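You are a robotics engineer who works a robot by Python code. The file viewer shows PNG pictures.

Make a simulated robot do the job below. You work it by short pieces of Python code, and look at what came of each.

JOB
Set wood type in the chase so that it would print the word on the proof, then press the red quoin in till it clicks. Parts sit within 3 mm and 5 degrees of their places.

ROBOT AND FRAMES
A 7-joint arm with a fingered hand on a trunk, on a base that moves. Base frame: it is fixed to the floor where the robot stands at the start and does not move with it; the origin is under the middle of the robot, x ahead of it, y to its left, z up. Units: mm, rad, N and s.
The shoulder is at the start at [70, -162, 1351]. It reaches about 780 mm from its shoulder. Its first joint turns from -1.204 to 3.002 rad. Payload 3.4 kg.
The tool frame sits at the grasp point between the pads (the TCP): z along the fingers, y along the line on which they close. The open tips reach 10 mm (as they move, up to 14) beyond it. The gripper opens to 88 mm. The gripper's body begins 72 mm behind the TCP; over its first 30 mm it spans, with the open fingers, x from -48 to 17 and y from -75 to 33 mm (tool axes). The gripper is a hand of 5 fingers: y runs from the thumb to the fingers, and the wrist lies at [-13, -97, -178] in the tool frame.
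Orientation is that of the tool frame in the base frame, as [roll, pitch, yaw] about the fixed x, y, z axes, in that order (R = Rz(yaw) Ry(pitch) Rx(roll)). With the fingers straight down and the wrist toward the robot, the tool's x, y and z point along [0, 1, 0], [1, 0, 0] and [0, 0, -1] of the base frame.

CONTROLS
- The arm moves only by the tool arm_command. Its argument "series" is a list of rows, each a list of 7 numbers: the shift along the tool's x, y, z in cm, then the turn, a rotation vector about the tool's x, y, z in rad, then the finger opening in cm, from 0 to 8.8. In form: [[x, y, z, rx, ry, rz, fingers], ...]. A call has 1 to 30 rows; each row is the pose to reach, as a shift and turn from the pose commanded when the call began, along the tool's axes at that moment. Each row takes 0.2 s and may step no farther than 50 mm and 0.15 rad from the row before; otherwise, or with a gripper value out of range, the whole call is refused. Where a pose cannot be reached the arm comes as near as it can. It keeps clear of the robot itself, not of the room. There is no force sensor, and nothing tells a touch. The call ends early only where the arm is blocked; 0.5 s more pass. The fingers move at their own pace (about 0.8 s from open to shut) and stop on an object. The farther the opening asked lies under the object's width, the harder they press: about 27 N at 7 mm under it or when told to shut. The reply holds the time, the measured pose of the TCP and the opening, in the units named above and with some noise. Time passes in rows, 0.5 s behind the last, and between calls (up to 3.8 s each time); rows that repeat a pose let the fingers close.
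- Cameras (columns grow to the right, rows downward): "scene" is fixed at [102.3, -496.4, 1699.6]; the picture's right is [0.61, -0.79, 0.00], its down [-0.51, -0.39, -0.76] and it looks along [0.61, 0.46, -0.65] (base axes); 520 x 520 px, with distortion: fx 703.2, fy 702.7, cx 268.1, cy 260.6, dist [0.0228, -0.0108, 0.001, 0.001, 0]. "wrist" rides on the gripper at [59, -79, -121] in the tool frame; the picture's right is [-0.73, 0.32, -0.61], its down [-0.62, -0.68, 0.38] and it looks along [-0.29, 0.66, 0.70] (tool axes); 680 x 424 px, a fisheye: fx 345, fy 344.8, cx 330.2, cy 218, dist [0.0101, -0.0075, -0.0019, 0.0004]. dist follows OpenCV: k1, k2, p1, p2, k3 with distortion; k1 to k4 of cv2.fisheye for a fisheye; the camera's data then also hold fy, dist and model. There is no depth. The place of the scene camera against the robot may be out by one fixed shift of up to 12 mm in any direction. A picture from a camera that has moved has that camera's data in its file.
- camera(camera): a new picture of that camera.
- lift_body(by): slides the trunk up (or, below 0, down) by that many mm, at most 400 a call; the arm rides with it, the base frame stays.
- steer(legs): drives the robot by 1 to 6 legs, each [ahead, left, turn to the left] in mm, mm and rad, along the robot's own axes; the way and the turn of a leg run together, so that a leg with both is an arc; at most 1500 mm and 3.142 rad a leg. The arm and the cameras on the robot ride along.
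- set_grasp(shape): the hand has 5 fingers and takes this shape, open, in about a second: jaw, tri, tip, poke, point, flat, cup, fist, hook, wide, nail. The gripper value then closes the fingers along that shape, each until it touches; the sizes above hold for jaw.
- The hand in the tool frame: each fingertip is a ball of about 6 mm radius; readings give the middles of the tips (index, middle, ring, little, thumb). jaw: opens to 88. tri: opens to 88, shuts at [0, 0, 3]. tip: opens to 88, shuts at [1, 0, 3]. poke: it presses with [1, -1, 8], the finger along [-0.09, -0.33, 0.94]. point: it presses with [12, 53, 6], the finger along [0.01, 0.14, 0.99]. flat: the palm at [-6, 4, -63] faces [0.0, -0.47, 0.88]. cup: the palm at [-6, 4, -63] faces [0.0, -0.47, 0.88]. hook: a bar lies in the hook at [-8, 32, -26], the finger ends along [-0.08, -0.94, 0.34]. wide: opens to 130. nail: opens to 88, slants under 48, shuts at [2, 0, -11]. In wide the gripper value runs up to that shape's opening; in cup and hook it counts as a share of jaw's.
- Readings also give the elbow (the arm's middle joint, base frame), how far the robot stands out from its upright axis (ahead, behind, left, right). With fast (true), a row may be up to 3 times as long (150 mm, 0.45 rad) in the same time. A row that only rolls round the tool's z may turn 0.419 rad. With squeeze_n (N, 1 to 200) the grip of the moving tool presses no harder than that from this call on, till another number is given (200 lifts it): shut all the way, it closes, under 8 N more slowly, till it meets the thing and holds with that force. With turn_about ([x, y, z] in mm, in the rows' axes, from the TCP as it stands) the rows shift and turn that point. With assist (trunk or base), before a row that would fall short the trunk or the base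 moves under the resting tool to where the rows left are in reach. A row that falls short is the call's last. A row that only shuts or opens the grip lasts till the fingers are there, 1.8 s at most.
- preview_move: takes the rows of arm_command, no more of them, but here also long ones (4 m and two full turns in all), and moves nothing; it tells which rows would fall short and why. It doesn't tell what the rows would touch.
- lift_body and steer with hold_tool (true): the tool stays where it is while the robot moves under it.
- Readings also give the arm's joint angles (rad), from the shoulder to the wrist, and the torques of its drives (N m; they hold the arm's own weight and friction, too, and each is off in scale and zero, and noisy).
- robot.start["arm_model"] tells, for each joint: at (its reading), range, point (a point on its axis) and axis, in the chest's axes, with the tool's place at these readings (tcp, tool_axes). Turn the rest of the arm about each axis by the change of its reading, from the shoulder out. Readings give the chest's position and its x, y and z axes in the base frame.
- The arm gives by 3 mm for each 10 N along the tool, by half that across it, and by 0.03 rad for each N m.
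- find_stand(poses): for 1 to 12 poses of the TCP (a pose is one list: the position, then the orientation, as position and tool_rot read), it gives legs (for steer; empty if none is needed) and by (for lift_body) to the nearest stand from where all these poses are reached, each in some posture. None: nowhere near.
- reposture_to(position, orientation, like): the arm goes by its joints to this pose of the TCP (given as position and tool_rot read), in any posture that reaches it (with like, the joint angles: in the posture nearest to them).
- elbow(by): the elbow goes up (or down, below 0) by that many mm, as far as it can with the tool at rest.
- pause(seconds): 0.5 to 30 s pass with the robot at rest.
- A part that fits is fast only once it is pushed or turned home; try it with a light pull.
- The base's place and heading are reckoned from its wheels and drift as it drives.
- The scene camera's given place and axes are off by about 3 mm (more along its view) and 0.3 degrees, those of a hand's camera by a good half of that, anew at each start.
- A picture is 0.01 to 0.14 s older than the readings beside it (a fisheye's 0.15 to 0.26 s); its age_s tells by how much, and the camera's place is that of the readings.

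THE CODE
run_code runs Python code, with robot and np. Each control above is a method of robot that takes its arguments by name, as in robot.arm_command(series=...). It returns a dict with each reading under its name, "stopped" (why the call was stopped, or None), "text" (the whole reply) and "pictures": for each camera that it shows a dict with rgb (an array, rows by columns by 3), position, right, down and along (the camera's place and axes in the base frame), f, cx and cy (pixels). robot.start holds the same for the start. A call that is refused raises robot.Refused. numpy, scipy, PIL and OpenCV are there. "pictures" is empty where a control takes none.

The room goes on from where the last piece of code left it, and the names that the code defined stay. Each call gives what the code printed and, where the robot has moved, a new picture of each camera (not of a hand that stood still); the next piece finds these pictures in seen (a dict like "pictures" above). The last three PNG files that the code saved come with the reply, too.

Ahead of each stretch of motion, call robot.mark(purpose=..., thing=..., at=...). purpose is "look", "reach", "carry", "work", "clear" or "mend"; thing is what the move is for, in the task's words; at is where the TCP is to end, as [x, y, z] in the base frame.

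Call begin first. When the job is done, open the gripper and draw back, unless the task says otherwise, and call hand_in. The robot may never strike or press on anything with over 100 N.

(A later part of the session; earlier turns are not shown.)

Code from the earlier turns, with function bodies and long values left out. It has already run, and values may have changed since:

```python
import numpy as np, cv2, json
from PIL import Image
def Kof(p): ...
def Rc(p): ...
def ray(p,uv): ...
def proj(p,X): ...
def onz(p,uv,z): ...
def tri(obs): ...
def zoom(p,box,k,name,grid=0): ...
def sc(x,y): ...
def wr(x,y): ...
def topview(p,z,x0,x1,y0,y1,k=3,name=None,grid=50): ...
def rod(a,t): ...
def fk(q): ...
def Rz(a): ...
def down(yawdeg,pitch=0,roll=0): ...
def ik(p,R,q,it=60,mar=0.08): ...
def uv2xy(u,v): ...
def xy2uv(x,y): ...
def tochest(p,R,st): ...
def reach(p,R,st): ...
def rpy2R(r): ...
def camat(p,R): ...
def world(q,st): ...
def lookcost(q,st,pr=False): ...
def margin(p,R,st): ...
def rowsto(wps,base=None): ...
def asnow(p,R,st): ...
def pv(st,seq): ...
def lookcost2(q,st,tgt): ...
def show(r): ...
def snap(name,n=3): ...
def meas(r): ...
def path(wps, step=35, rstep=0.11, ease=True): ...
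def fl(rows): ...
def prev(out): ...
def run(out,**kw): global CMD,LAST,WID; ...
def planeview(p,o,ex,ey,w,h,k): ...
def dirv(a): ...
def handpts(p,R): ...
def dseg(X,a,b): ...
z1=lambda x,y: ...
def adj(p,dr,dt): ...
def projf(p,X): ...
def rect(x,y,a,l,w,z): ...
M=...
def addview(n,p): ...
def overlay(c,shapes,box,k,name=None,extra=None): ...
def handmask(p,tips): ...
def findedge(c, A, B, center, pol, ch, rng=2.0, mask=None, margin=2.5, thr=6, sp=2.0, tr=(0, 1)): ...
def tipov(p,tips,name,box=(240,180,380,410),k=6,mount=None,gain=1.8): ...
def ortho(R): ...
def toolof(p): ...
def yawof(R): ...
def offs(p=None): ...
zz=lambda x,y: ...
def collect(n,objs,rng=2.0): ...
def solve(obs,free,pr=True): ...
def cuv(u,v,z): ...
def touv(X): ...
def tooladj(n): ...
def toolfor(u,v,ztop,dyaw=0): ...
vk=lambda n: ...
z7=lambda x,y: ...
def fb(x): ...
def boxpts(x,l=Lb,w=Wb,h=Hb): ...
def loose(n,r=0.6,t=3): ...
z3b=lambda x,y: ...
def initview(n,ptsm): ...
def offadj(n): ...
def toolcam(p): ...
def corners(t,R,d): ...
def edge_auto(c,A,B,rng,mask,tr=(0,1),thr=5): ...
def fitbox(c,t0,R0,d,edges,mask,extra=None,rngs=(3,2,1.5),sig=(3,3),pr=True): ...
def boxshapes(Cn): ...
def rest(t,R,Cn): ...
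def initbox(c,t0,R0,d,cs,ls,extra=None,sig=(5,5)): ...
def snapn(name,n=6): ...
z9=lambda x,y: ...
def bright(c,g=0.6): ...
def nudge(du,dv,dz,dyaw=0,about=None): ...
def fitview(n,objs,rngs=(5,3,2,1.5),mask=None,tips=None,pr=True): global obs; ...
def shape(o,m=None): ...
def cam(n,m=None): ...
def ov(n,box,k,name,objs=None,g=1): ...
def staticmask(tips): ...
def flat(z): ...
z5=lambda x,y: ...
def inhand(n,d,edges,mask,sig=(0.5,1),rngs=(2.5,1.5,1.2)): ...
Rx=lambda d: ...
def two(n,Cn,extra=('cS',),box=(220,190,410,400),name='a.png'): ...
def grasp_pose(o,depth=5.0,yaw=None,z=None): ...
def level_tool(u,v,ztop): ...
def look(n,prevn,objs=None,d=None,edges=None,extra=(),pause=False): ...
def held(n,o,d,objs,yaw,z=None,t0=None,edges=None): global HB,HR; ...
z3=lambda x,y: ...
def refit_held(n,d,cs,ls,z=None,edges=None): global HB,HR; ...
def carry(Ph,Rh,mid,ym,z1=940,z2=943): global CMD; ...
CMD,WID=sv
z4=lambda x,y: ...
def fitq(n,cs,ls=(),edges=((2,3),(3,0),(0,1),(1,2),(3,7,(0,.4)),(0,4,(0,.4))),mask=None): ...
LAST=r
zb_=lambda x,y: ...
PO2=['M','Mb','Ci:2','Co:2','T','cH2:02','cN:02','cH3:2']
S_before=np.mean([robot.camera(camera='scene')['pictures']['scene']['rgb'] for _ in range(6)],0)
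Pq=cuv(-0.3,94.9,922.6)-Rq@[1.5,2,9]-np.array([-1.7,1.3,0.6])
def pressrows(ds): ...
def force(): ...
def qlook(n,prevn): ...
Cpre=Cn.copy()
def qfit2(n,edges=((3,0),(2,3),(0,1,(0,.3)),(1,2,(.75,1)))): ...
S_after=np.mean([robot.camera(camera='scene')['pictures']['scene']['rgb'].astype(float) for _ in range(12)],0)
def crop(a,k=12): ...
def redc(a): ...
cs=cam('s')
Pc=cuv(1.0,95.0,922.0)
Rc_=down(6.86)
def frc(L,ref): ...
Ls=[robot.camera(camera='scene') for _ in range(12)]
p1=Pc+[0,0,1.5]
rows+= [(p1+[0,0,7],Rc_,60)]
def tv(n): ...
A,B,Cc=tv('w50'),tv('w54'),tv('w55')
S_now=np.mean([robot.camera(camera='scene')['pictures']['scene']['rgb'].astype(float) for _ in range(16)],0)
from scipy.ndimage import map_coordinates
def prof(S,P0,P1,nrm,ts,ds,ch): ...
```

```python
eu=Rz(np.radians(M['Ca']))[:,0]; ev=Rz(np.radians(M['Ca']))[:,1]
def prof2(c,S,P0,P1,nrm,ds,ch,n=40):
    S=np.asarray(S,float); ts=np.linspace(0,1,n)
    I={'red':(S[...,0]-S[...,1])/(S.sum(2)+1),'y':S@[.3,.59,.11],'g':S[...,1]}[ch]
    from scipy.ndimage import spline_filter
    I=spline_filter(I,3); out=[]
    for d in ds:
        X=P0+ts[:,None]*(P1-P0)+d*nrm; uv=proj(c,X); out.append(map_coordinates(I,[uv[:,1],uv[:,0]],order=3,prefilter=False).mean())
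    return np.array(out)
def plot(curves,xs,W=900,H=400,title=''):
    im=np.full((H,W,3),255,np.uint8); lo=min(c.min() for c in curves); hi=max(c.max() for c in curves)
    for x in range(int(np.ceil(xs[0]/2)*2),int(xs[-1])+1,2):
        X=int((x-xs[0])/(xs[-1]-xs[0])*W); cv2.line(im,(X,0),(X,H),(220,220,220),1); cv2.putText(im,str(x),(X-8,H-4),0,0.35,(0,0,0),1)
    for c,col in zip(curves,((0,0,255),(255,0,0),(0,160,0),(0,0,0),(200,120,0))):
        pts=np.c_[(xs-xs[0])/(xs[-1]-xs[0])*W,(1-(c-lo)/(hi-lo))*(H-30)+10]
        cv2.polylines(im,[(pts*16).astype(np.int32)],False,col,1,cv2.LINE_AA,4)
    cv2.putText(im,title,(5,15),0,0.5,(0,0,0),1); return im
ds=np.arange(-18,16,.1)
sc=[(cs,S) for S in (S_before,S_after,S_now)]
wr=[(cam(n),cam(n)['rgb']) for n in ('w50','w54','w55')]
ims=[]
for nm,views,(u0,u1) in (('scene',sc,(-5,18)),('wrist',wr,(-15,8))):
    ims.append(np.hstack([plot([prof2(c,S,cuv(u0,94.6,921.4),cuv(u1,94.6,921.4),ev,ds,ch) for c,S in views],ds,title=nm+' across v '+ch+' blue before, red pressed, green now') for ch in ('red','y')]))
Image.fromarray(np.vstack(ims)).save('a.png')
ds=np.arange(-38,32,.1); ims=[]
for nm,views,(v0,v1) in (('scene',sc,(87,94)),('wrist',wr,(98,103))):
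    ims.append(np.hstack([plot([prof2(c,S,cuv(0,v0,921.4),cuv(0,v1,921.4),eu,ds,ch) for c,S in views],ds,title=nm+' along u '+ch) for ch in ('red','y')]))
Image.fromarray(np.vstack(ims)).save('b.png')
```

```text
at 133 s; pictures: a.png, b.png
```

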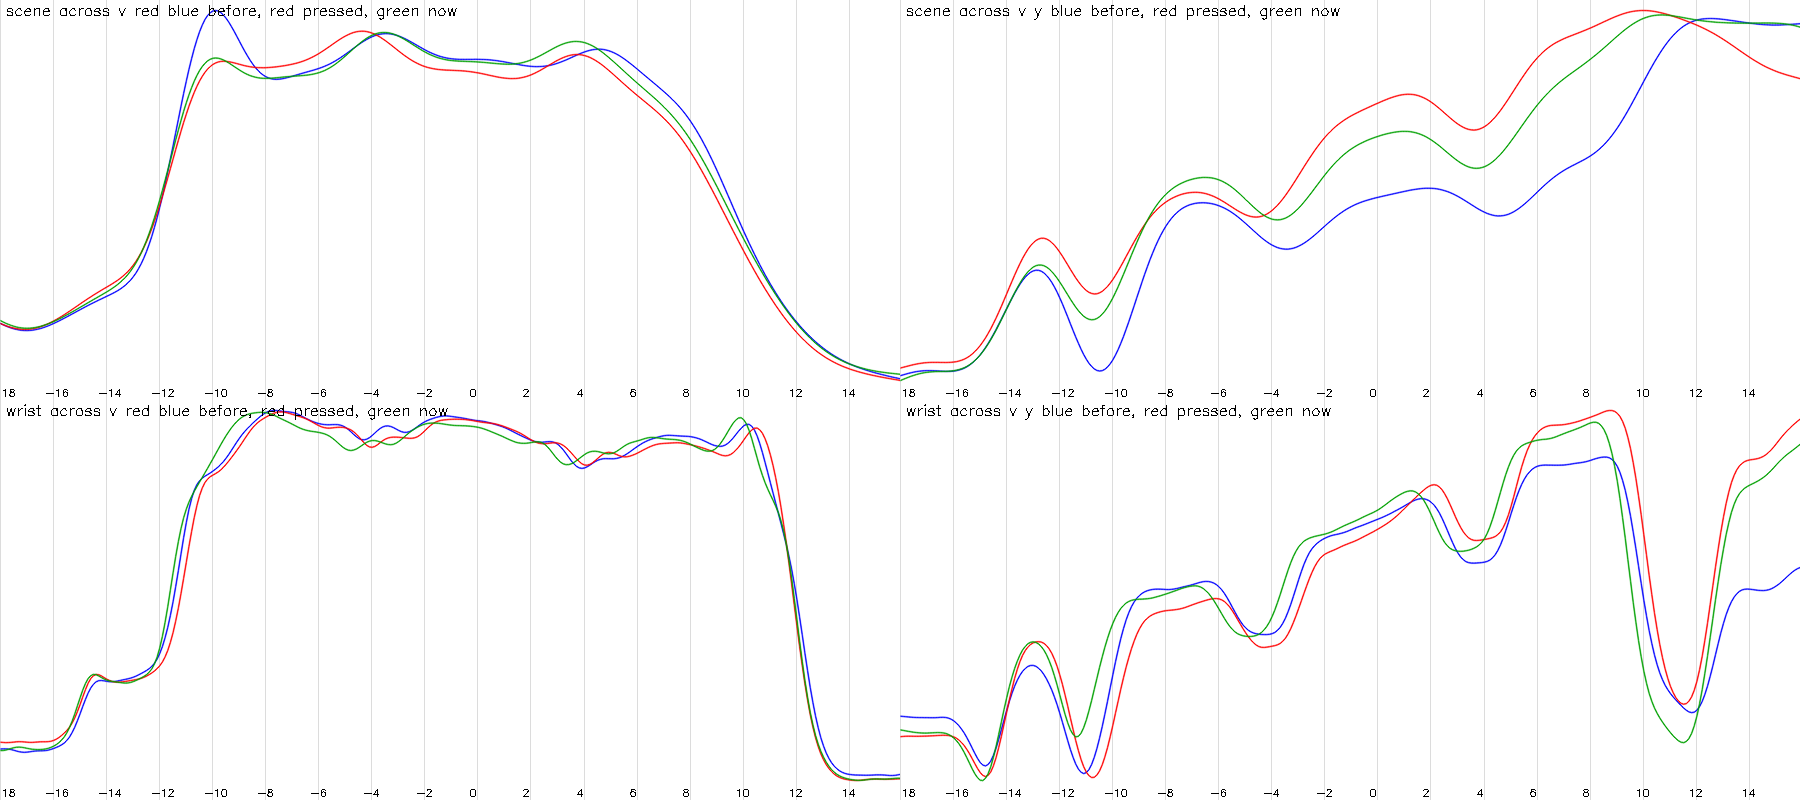

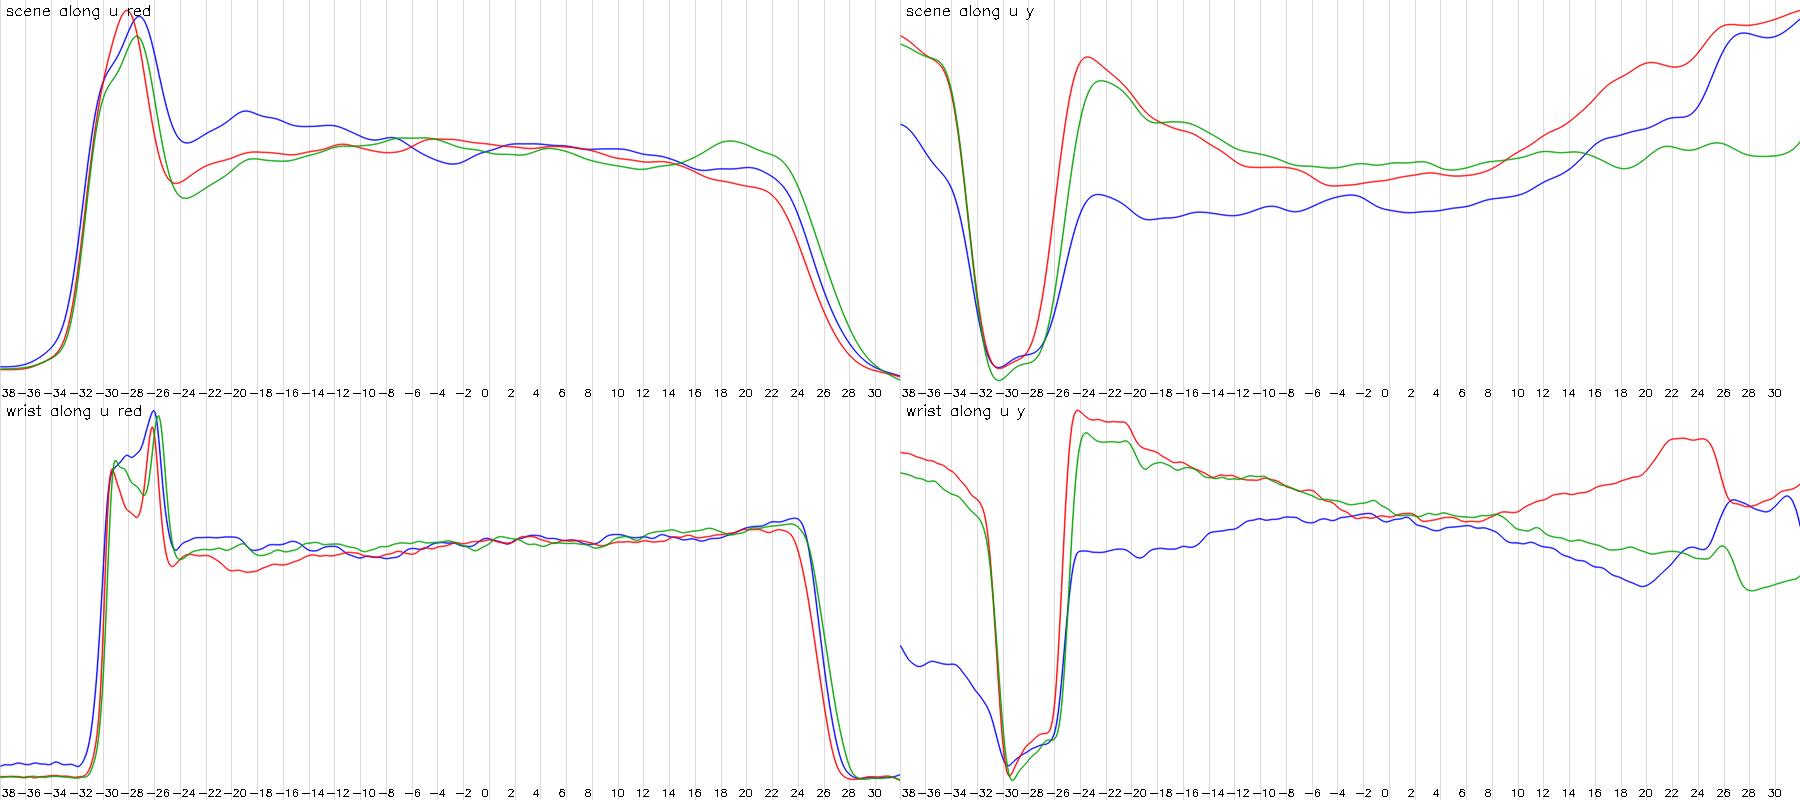

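```python
robot.mark(purpose='work',thing='red quoin',at=(Pq-[0,0,2]).tolist())
r=robot.set_grasp(shape='poke'); print(r['fingertips'][0],r['position']); WID=88
run(pressrows([11,4,0,-4,-8,-12,-12]),squeeze_n=200)
print(force(), offs(), LAST['fingertips'][0])
```

```text
[1.3, 4.5, 3.7] [563.1, 81.1, 951.4]
stopped None | pos [565.7  82.  928.5] err [2.2 1.9 9.5] roterr [ 0.36 -0.33 -0.22] width 0.3 q [1.187, 0.759, -2.232, 2.019, 0.166, -1.306, 2.262] chest z 1379.0 t 136.6
[ 5.3 -0.9 27.4] (array([1.33305076, 2.58647831, 8.11260444]), array([ 0.31594817, -0.22211973, -0.20200885])) [2.8, -4.7, 1.0]
at 137 s; pictures: scene, wrist
```

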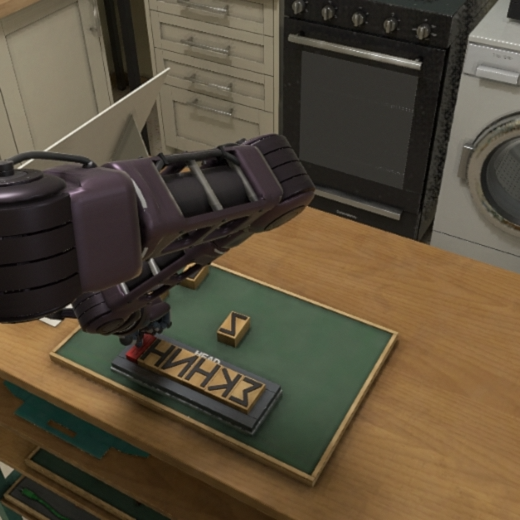

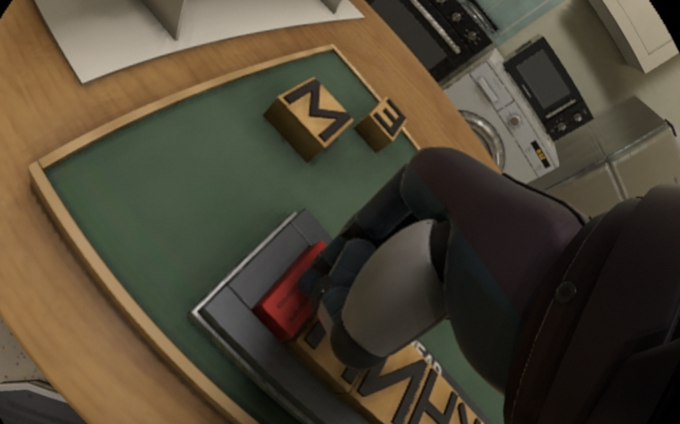

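```python
qlook('w56','w52'); qfit2('w52'); qfit2('w53'); qfit2('w56')
wr2=[(cam(n),cam(n)['rgb']) for n in ('w51','w53','w56')]
ds=np.arange(-18,16,.1); d2=np.arange(-38,32,.1)
Image.fromarray(np.hstack([plot([prof2(c,S,cuv(-20,94.6,921.4),cuv(-10,94.6,921.4),ev,ds,'y') for c,S in wr2],ds,title='v: blue 18N, red 45N, green now'),
 plot([prof2(c,S,cuv(0,101,921.4),cuv(0,103.5,921.4),eu,d2,'red') for c,S in wr2],d2,title='u')])).save('b.png')
```

```text
offset [0.71 1.66 9.67] [ 0.57 -0.02 -0.02]
tool z 928.67
w52 du,dv,dz [-0.51 -0.35 -0.19] sd [0.29 0.16 0.56] [(3, 0, 24), (2, 3, 22), (1, 2, 41)]
w53 du,dv,dz [-0.41 -0.25 -0.39] sd [0.3  0.16 0.56] [(3, 0, 27), (2, 3, 22), (1, 2, 42)]
w56 du,dv,dz [-0.24 -0.32 -1.05] sd [0.3  0.17 0.58] [(3, 0, 33), (2, 3, 22), (1, 2, 43)]
at 137 s; pictures: a.png, b.png
```

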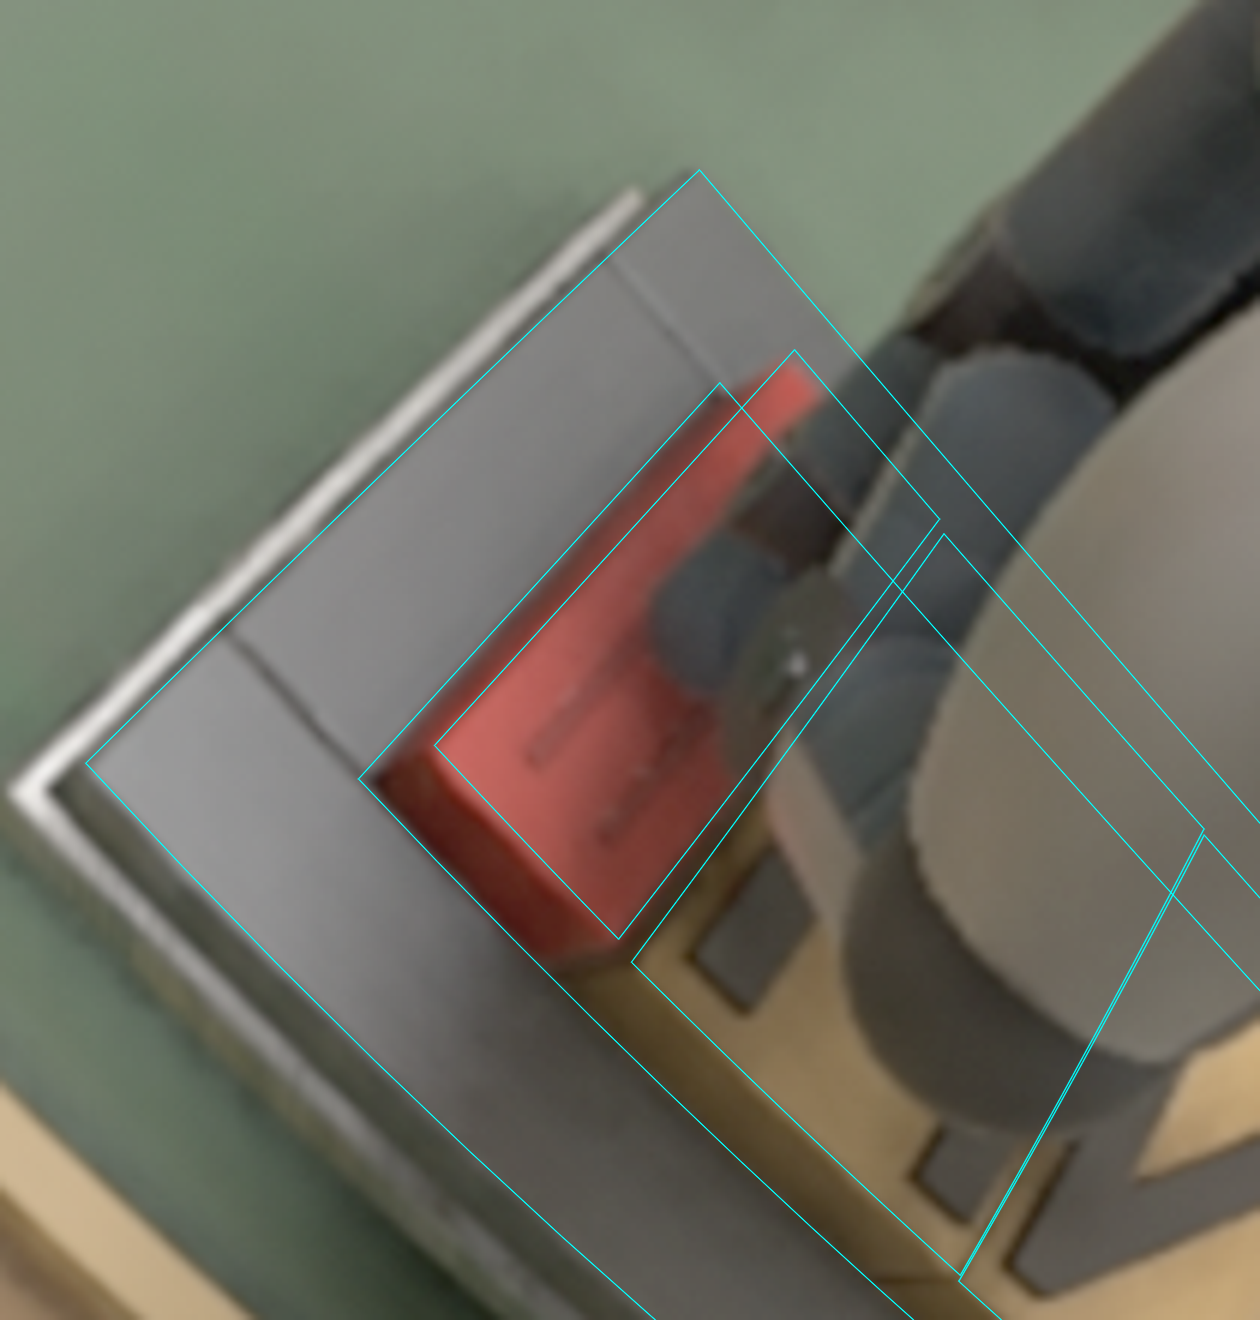

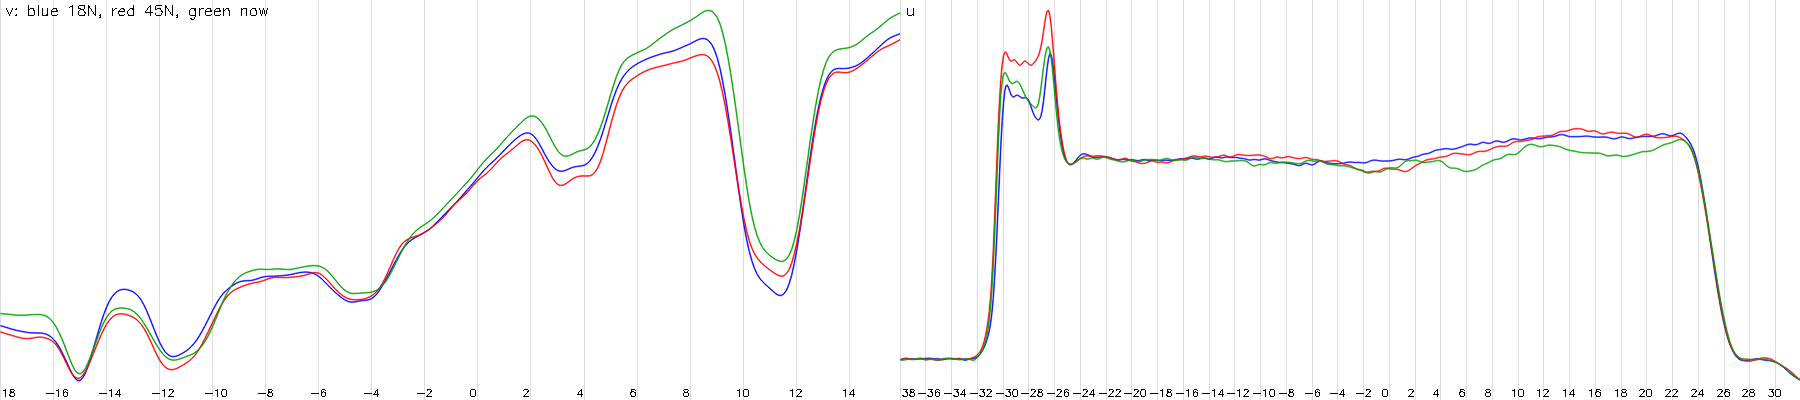

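```python
def away(P,yaw):
    global CMD
    first=pressrows([-3,9])
    keep=CMD; CMD=[first[-1][0],first[-1][1]]
    rest=path([(Pq+[2,-8,45],down(20),88),(np.array(P,float),down(yaw),88)],step=36,ease=True)
    CMD=keep
    return first+rest[0:]+[rest[-1]]
for P,yaw in (((590,-20,1030),25),((600,-100,1050),30),((585,20,1030),25),((600,-60,1030),30)):
    rows=away(P,yaw); print(P,yaw,len(rows),prev(rows))
```

```text
(590, -20, 1030) 25 9 every row is in reach
(600, -100, 1050) 30 11 every row is in reach
(585, 20, 1030) 25 8 every row is in reach
(600, -60, 1030) 30 10 every row is in reach
at 137 s; pictures: scene, wrist
```

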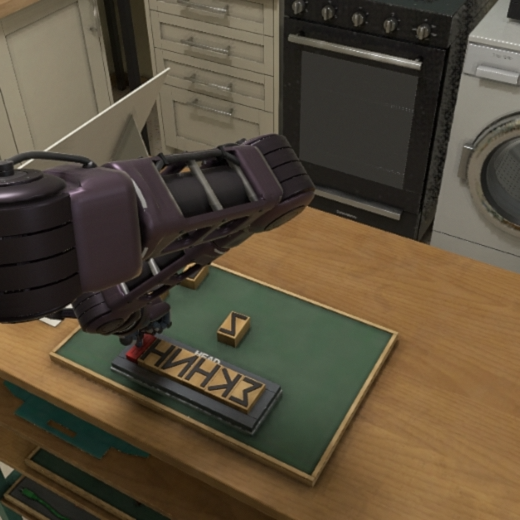

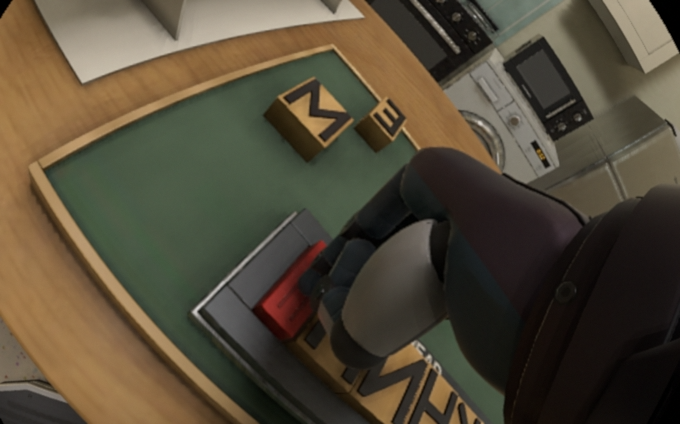

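```python
Pend=(565,20,1055)
rows=away(Pend,24); print(prev(rows)); print([np.round(r[0]).tolist() for r in rows])
if prev(rows).startswith('every row'):
    robot.mark(purpose='clear',thing='red quoin',at=list(Pend))
    run(rows[:-1])
    r=robot.set_grasp(shape='jaw'); print(r['width'],r['position'])
    S_end=np.mean([robot.camera(camera='scene')['pictures']['scene']['rgb'].astype(float) for _ in range(16)],0)
    sc=[(cs,S) for S in (S_now,S_after,S_end)]
    ds=np.arange(-18,16,.1); d2=np.arange(-38,32,.1)
    top=np.hstack([plot([prof2(c,S,cuv(-5,94.6,921.4),cuv(18,94.6,921.4),ev,ds,ch) for c,S in sc],ds,title='scene v '+ch+' blue loose, red pressed, green end') for ch in ('red','y')])
    bot=np.hstack([plot([prof2(c,S,cuv(0,87,921.4),cuv(0,94,921.4),eu,d2,ch) for c,S in sc],d2,title='scene u '+ch) for ch in ('red','y')])
    Image.fromarray(np.vstack([top,bot])).save('a.png')
    c=dict(cs); c['rgb']=np.clip(S_end*1.3,0,255).astype(np.uint8)
    topview(c,922.5,500,820,-240,240,k=3,name='b.png')
```

```text
every row is in reach
[[564.0, 80.0, 928.0], [564.0, 80.0, 940.0], [565.0, 77.0, 956.0], [566.0, 68.0, 987.0], [565.0, 53.0, 1016.0], [565.0, 32.0, 1043.0], [565.0, 20.0, 1055.0], [565.0, 20.0, 1055.0]]
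stopped None | pos [ 564.    21.3 1054.7] err [-1.   1.3 -0.3] roterr [0.15 0.23 0.02] width 0.3 q [1.484, 1.182, -2.248, 2.494, 0.257, -1.358, 1.955] chest z 1380.5 t 138.9
79.0 [564.8, 21.5, 1055.1]
at 140 s; pictures: scene, wrist, a.png, b.png
```

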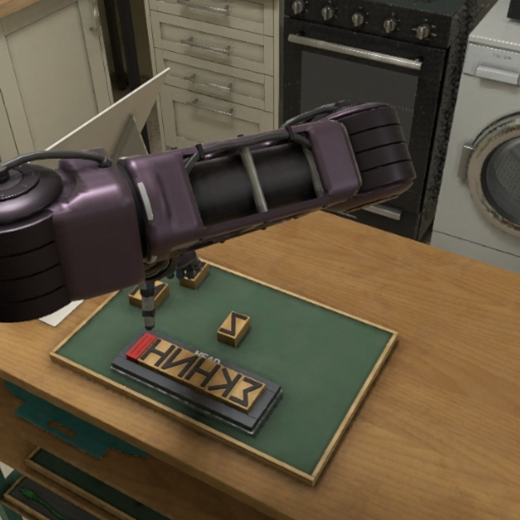

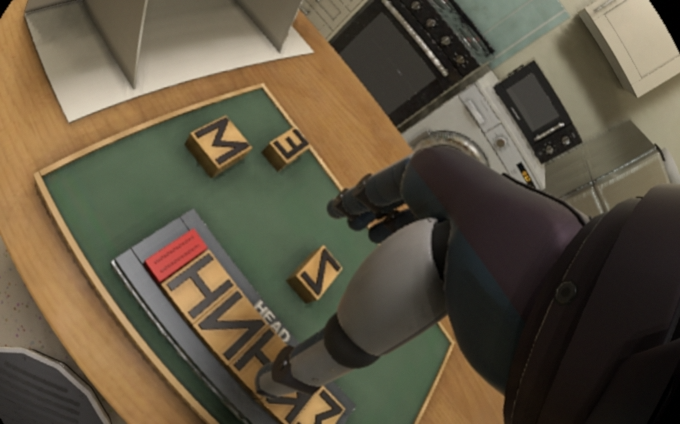

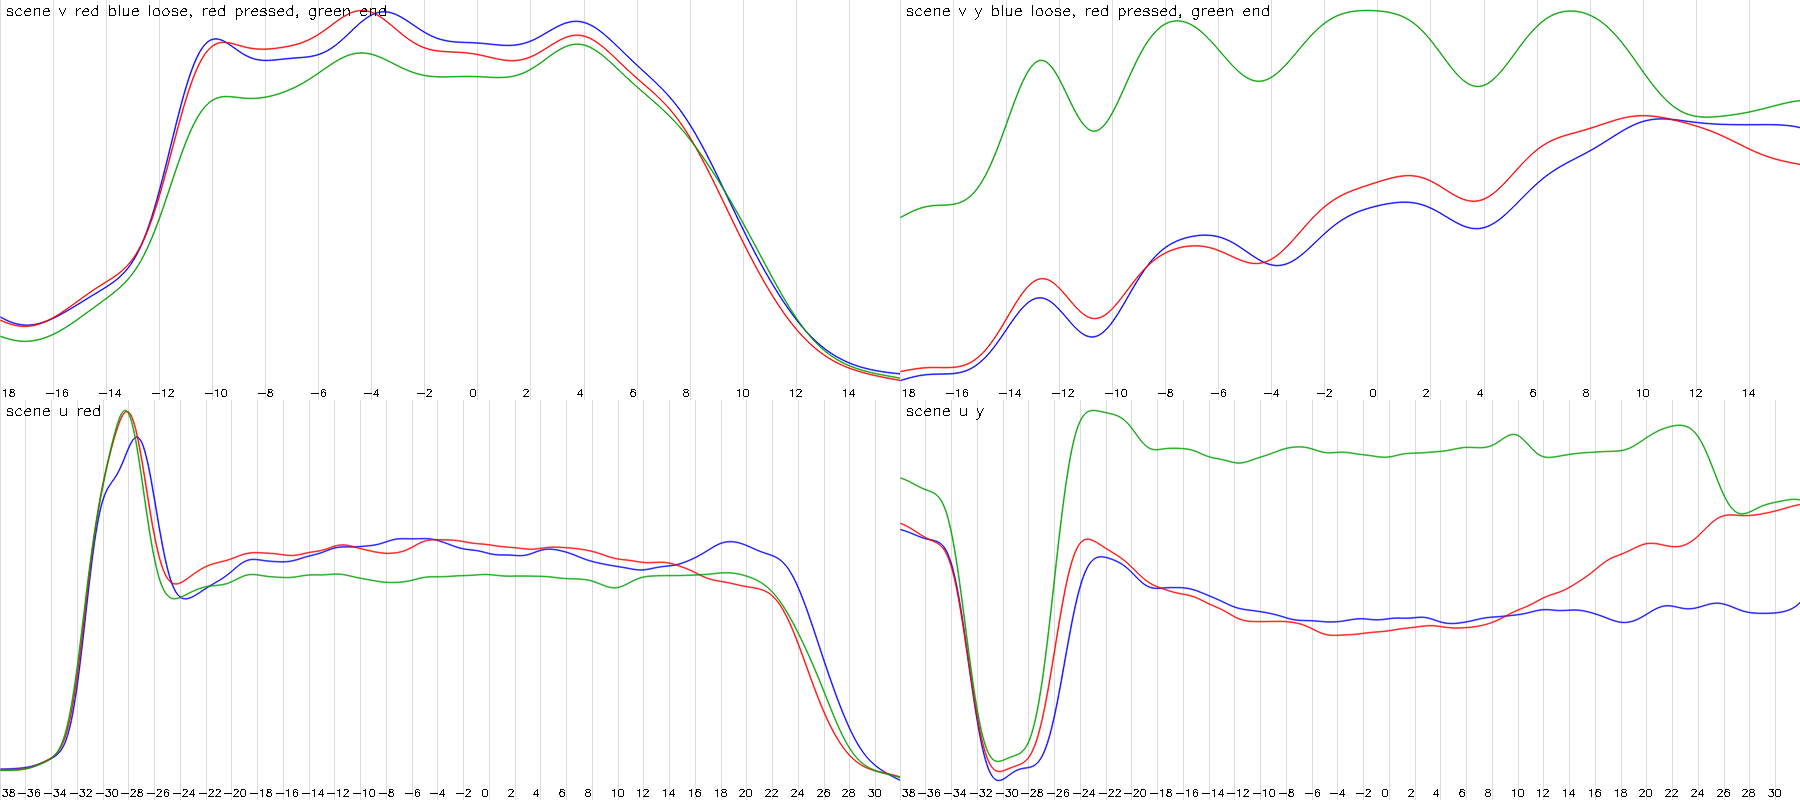

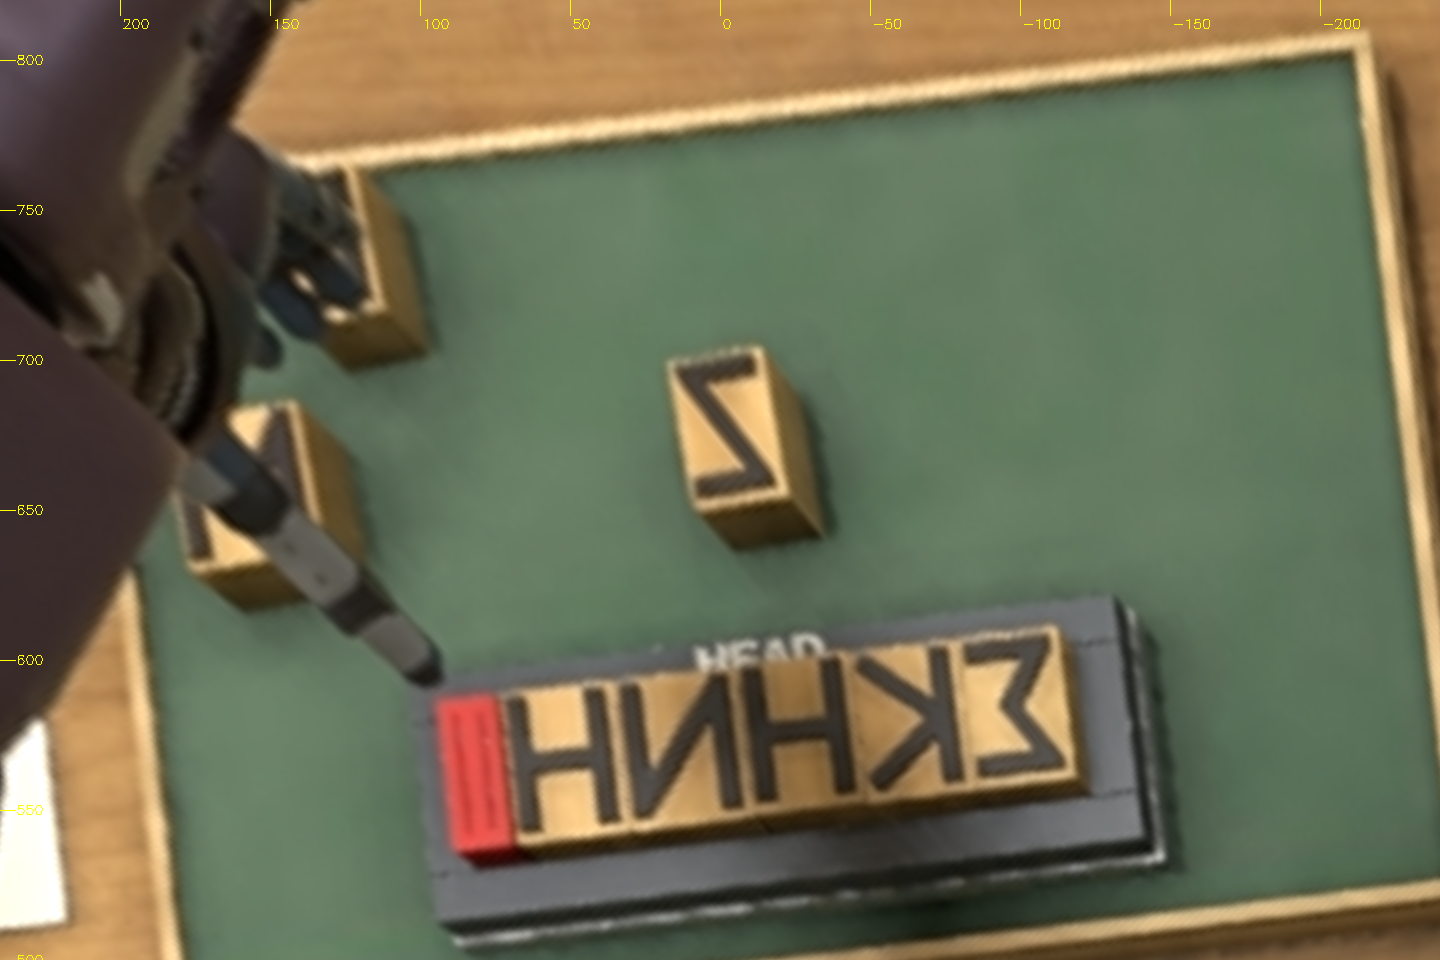

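```python
c=dict(cs); c['rgb']=np.clip(S_end*1.3,0,255).astype(np.uint8)
a=topview(c,923,520,630,-140,120,k=5,grid=0)
Image.fromarray(a[:,::-1].copy()).save('a.png')
overlay(c,[shape(o) for o in ('cS','cK','cH3','cN','cH2','Co','Z')]+[Cpre[:4]-[0,0,1.2]],(100,300,295,445),7,'b.png')
```

```text
at 140 s; pictures: a.png, b.png
```

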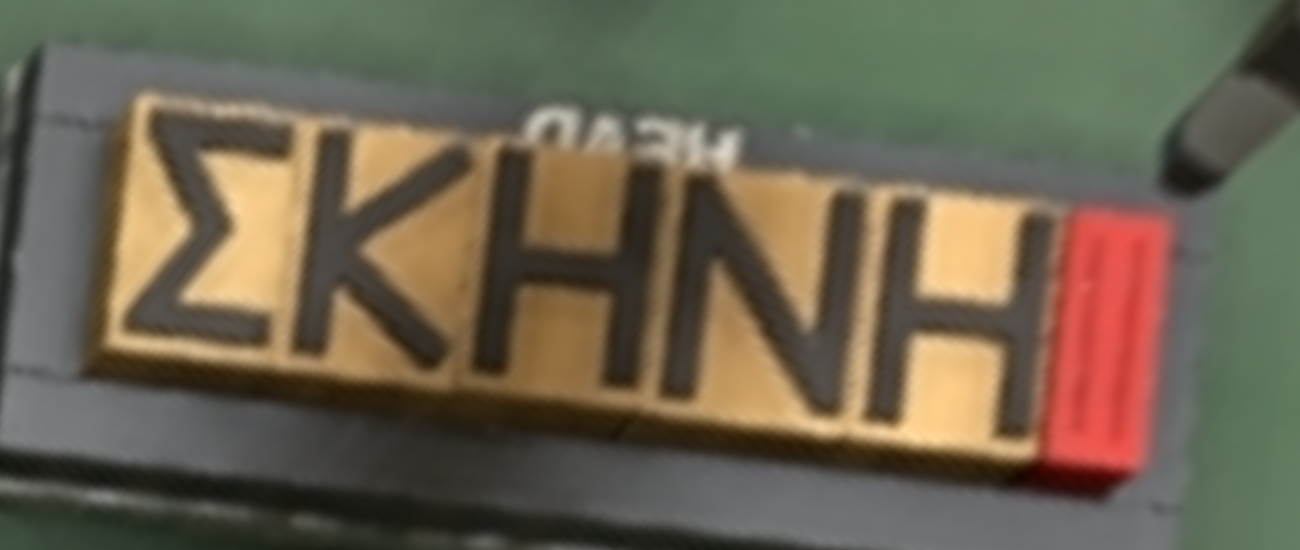

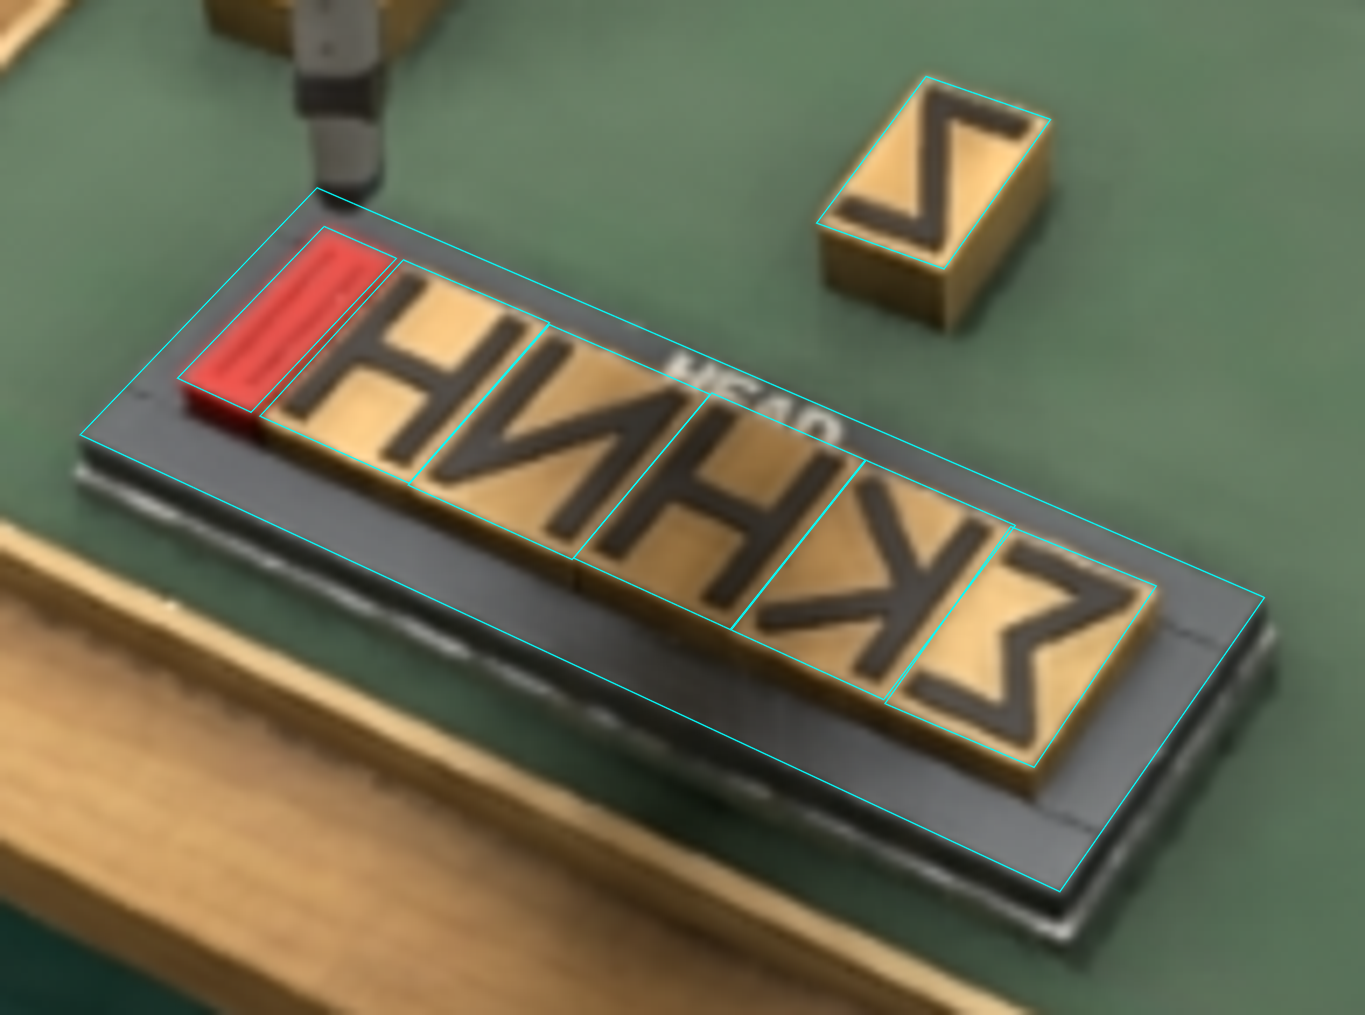

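Request:
hand_in()

```text
Handed in.
```

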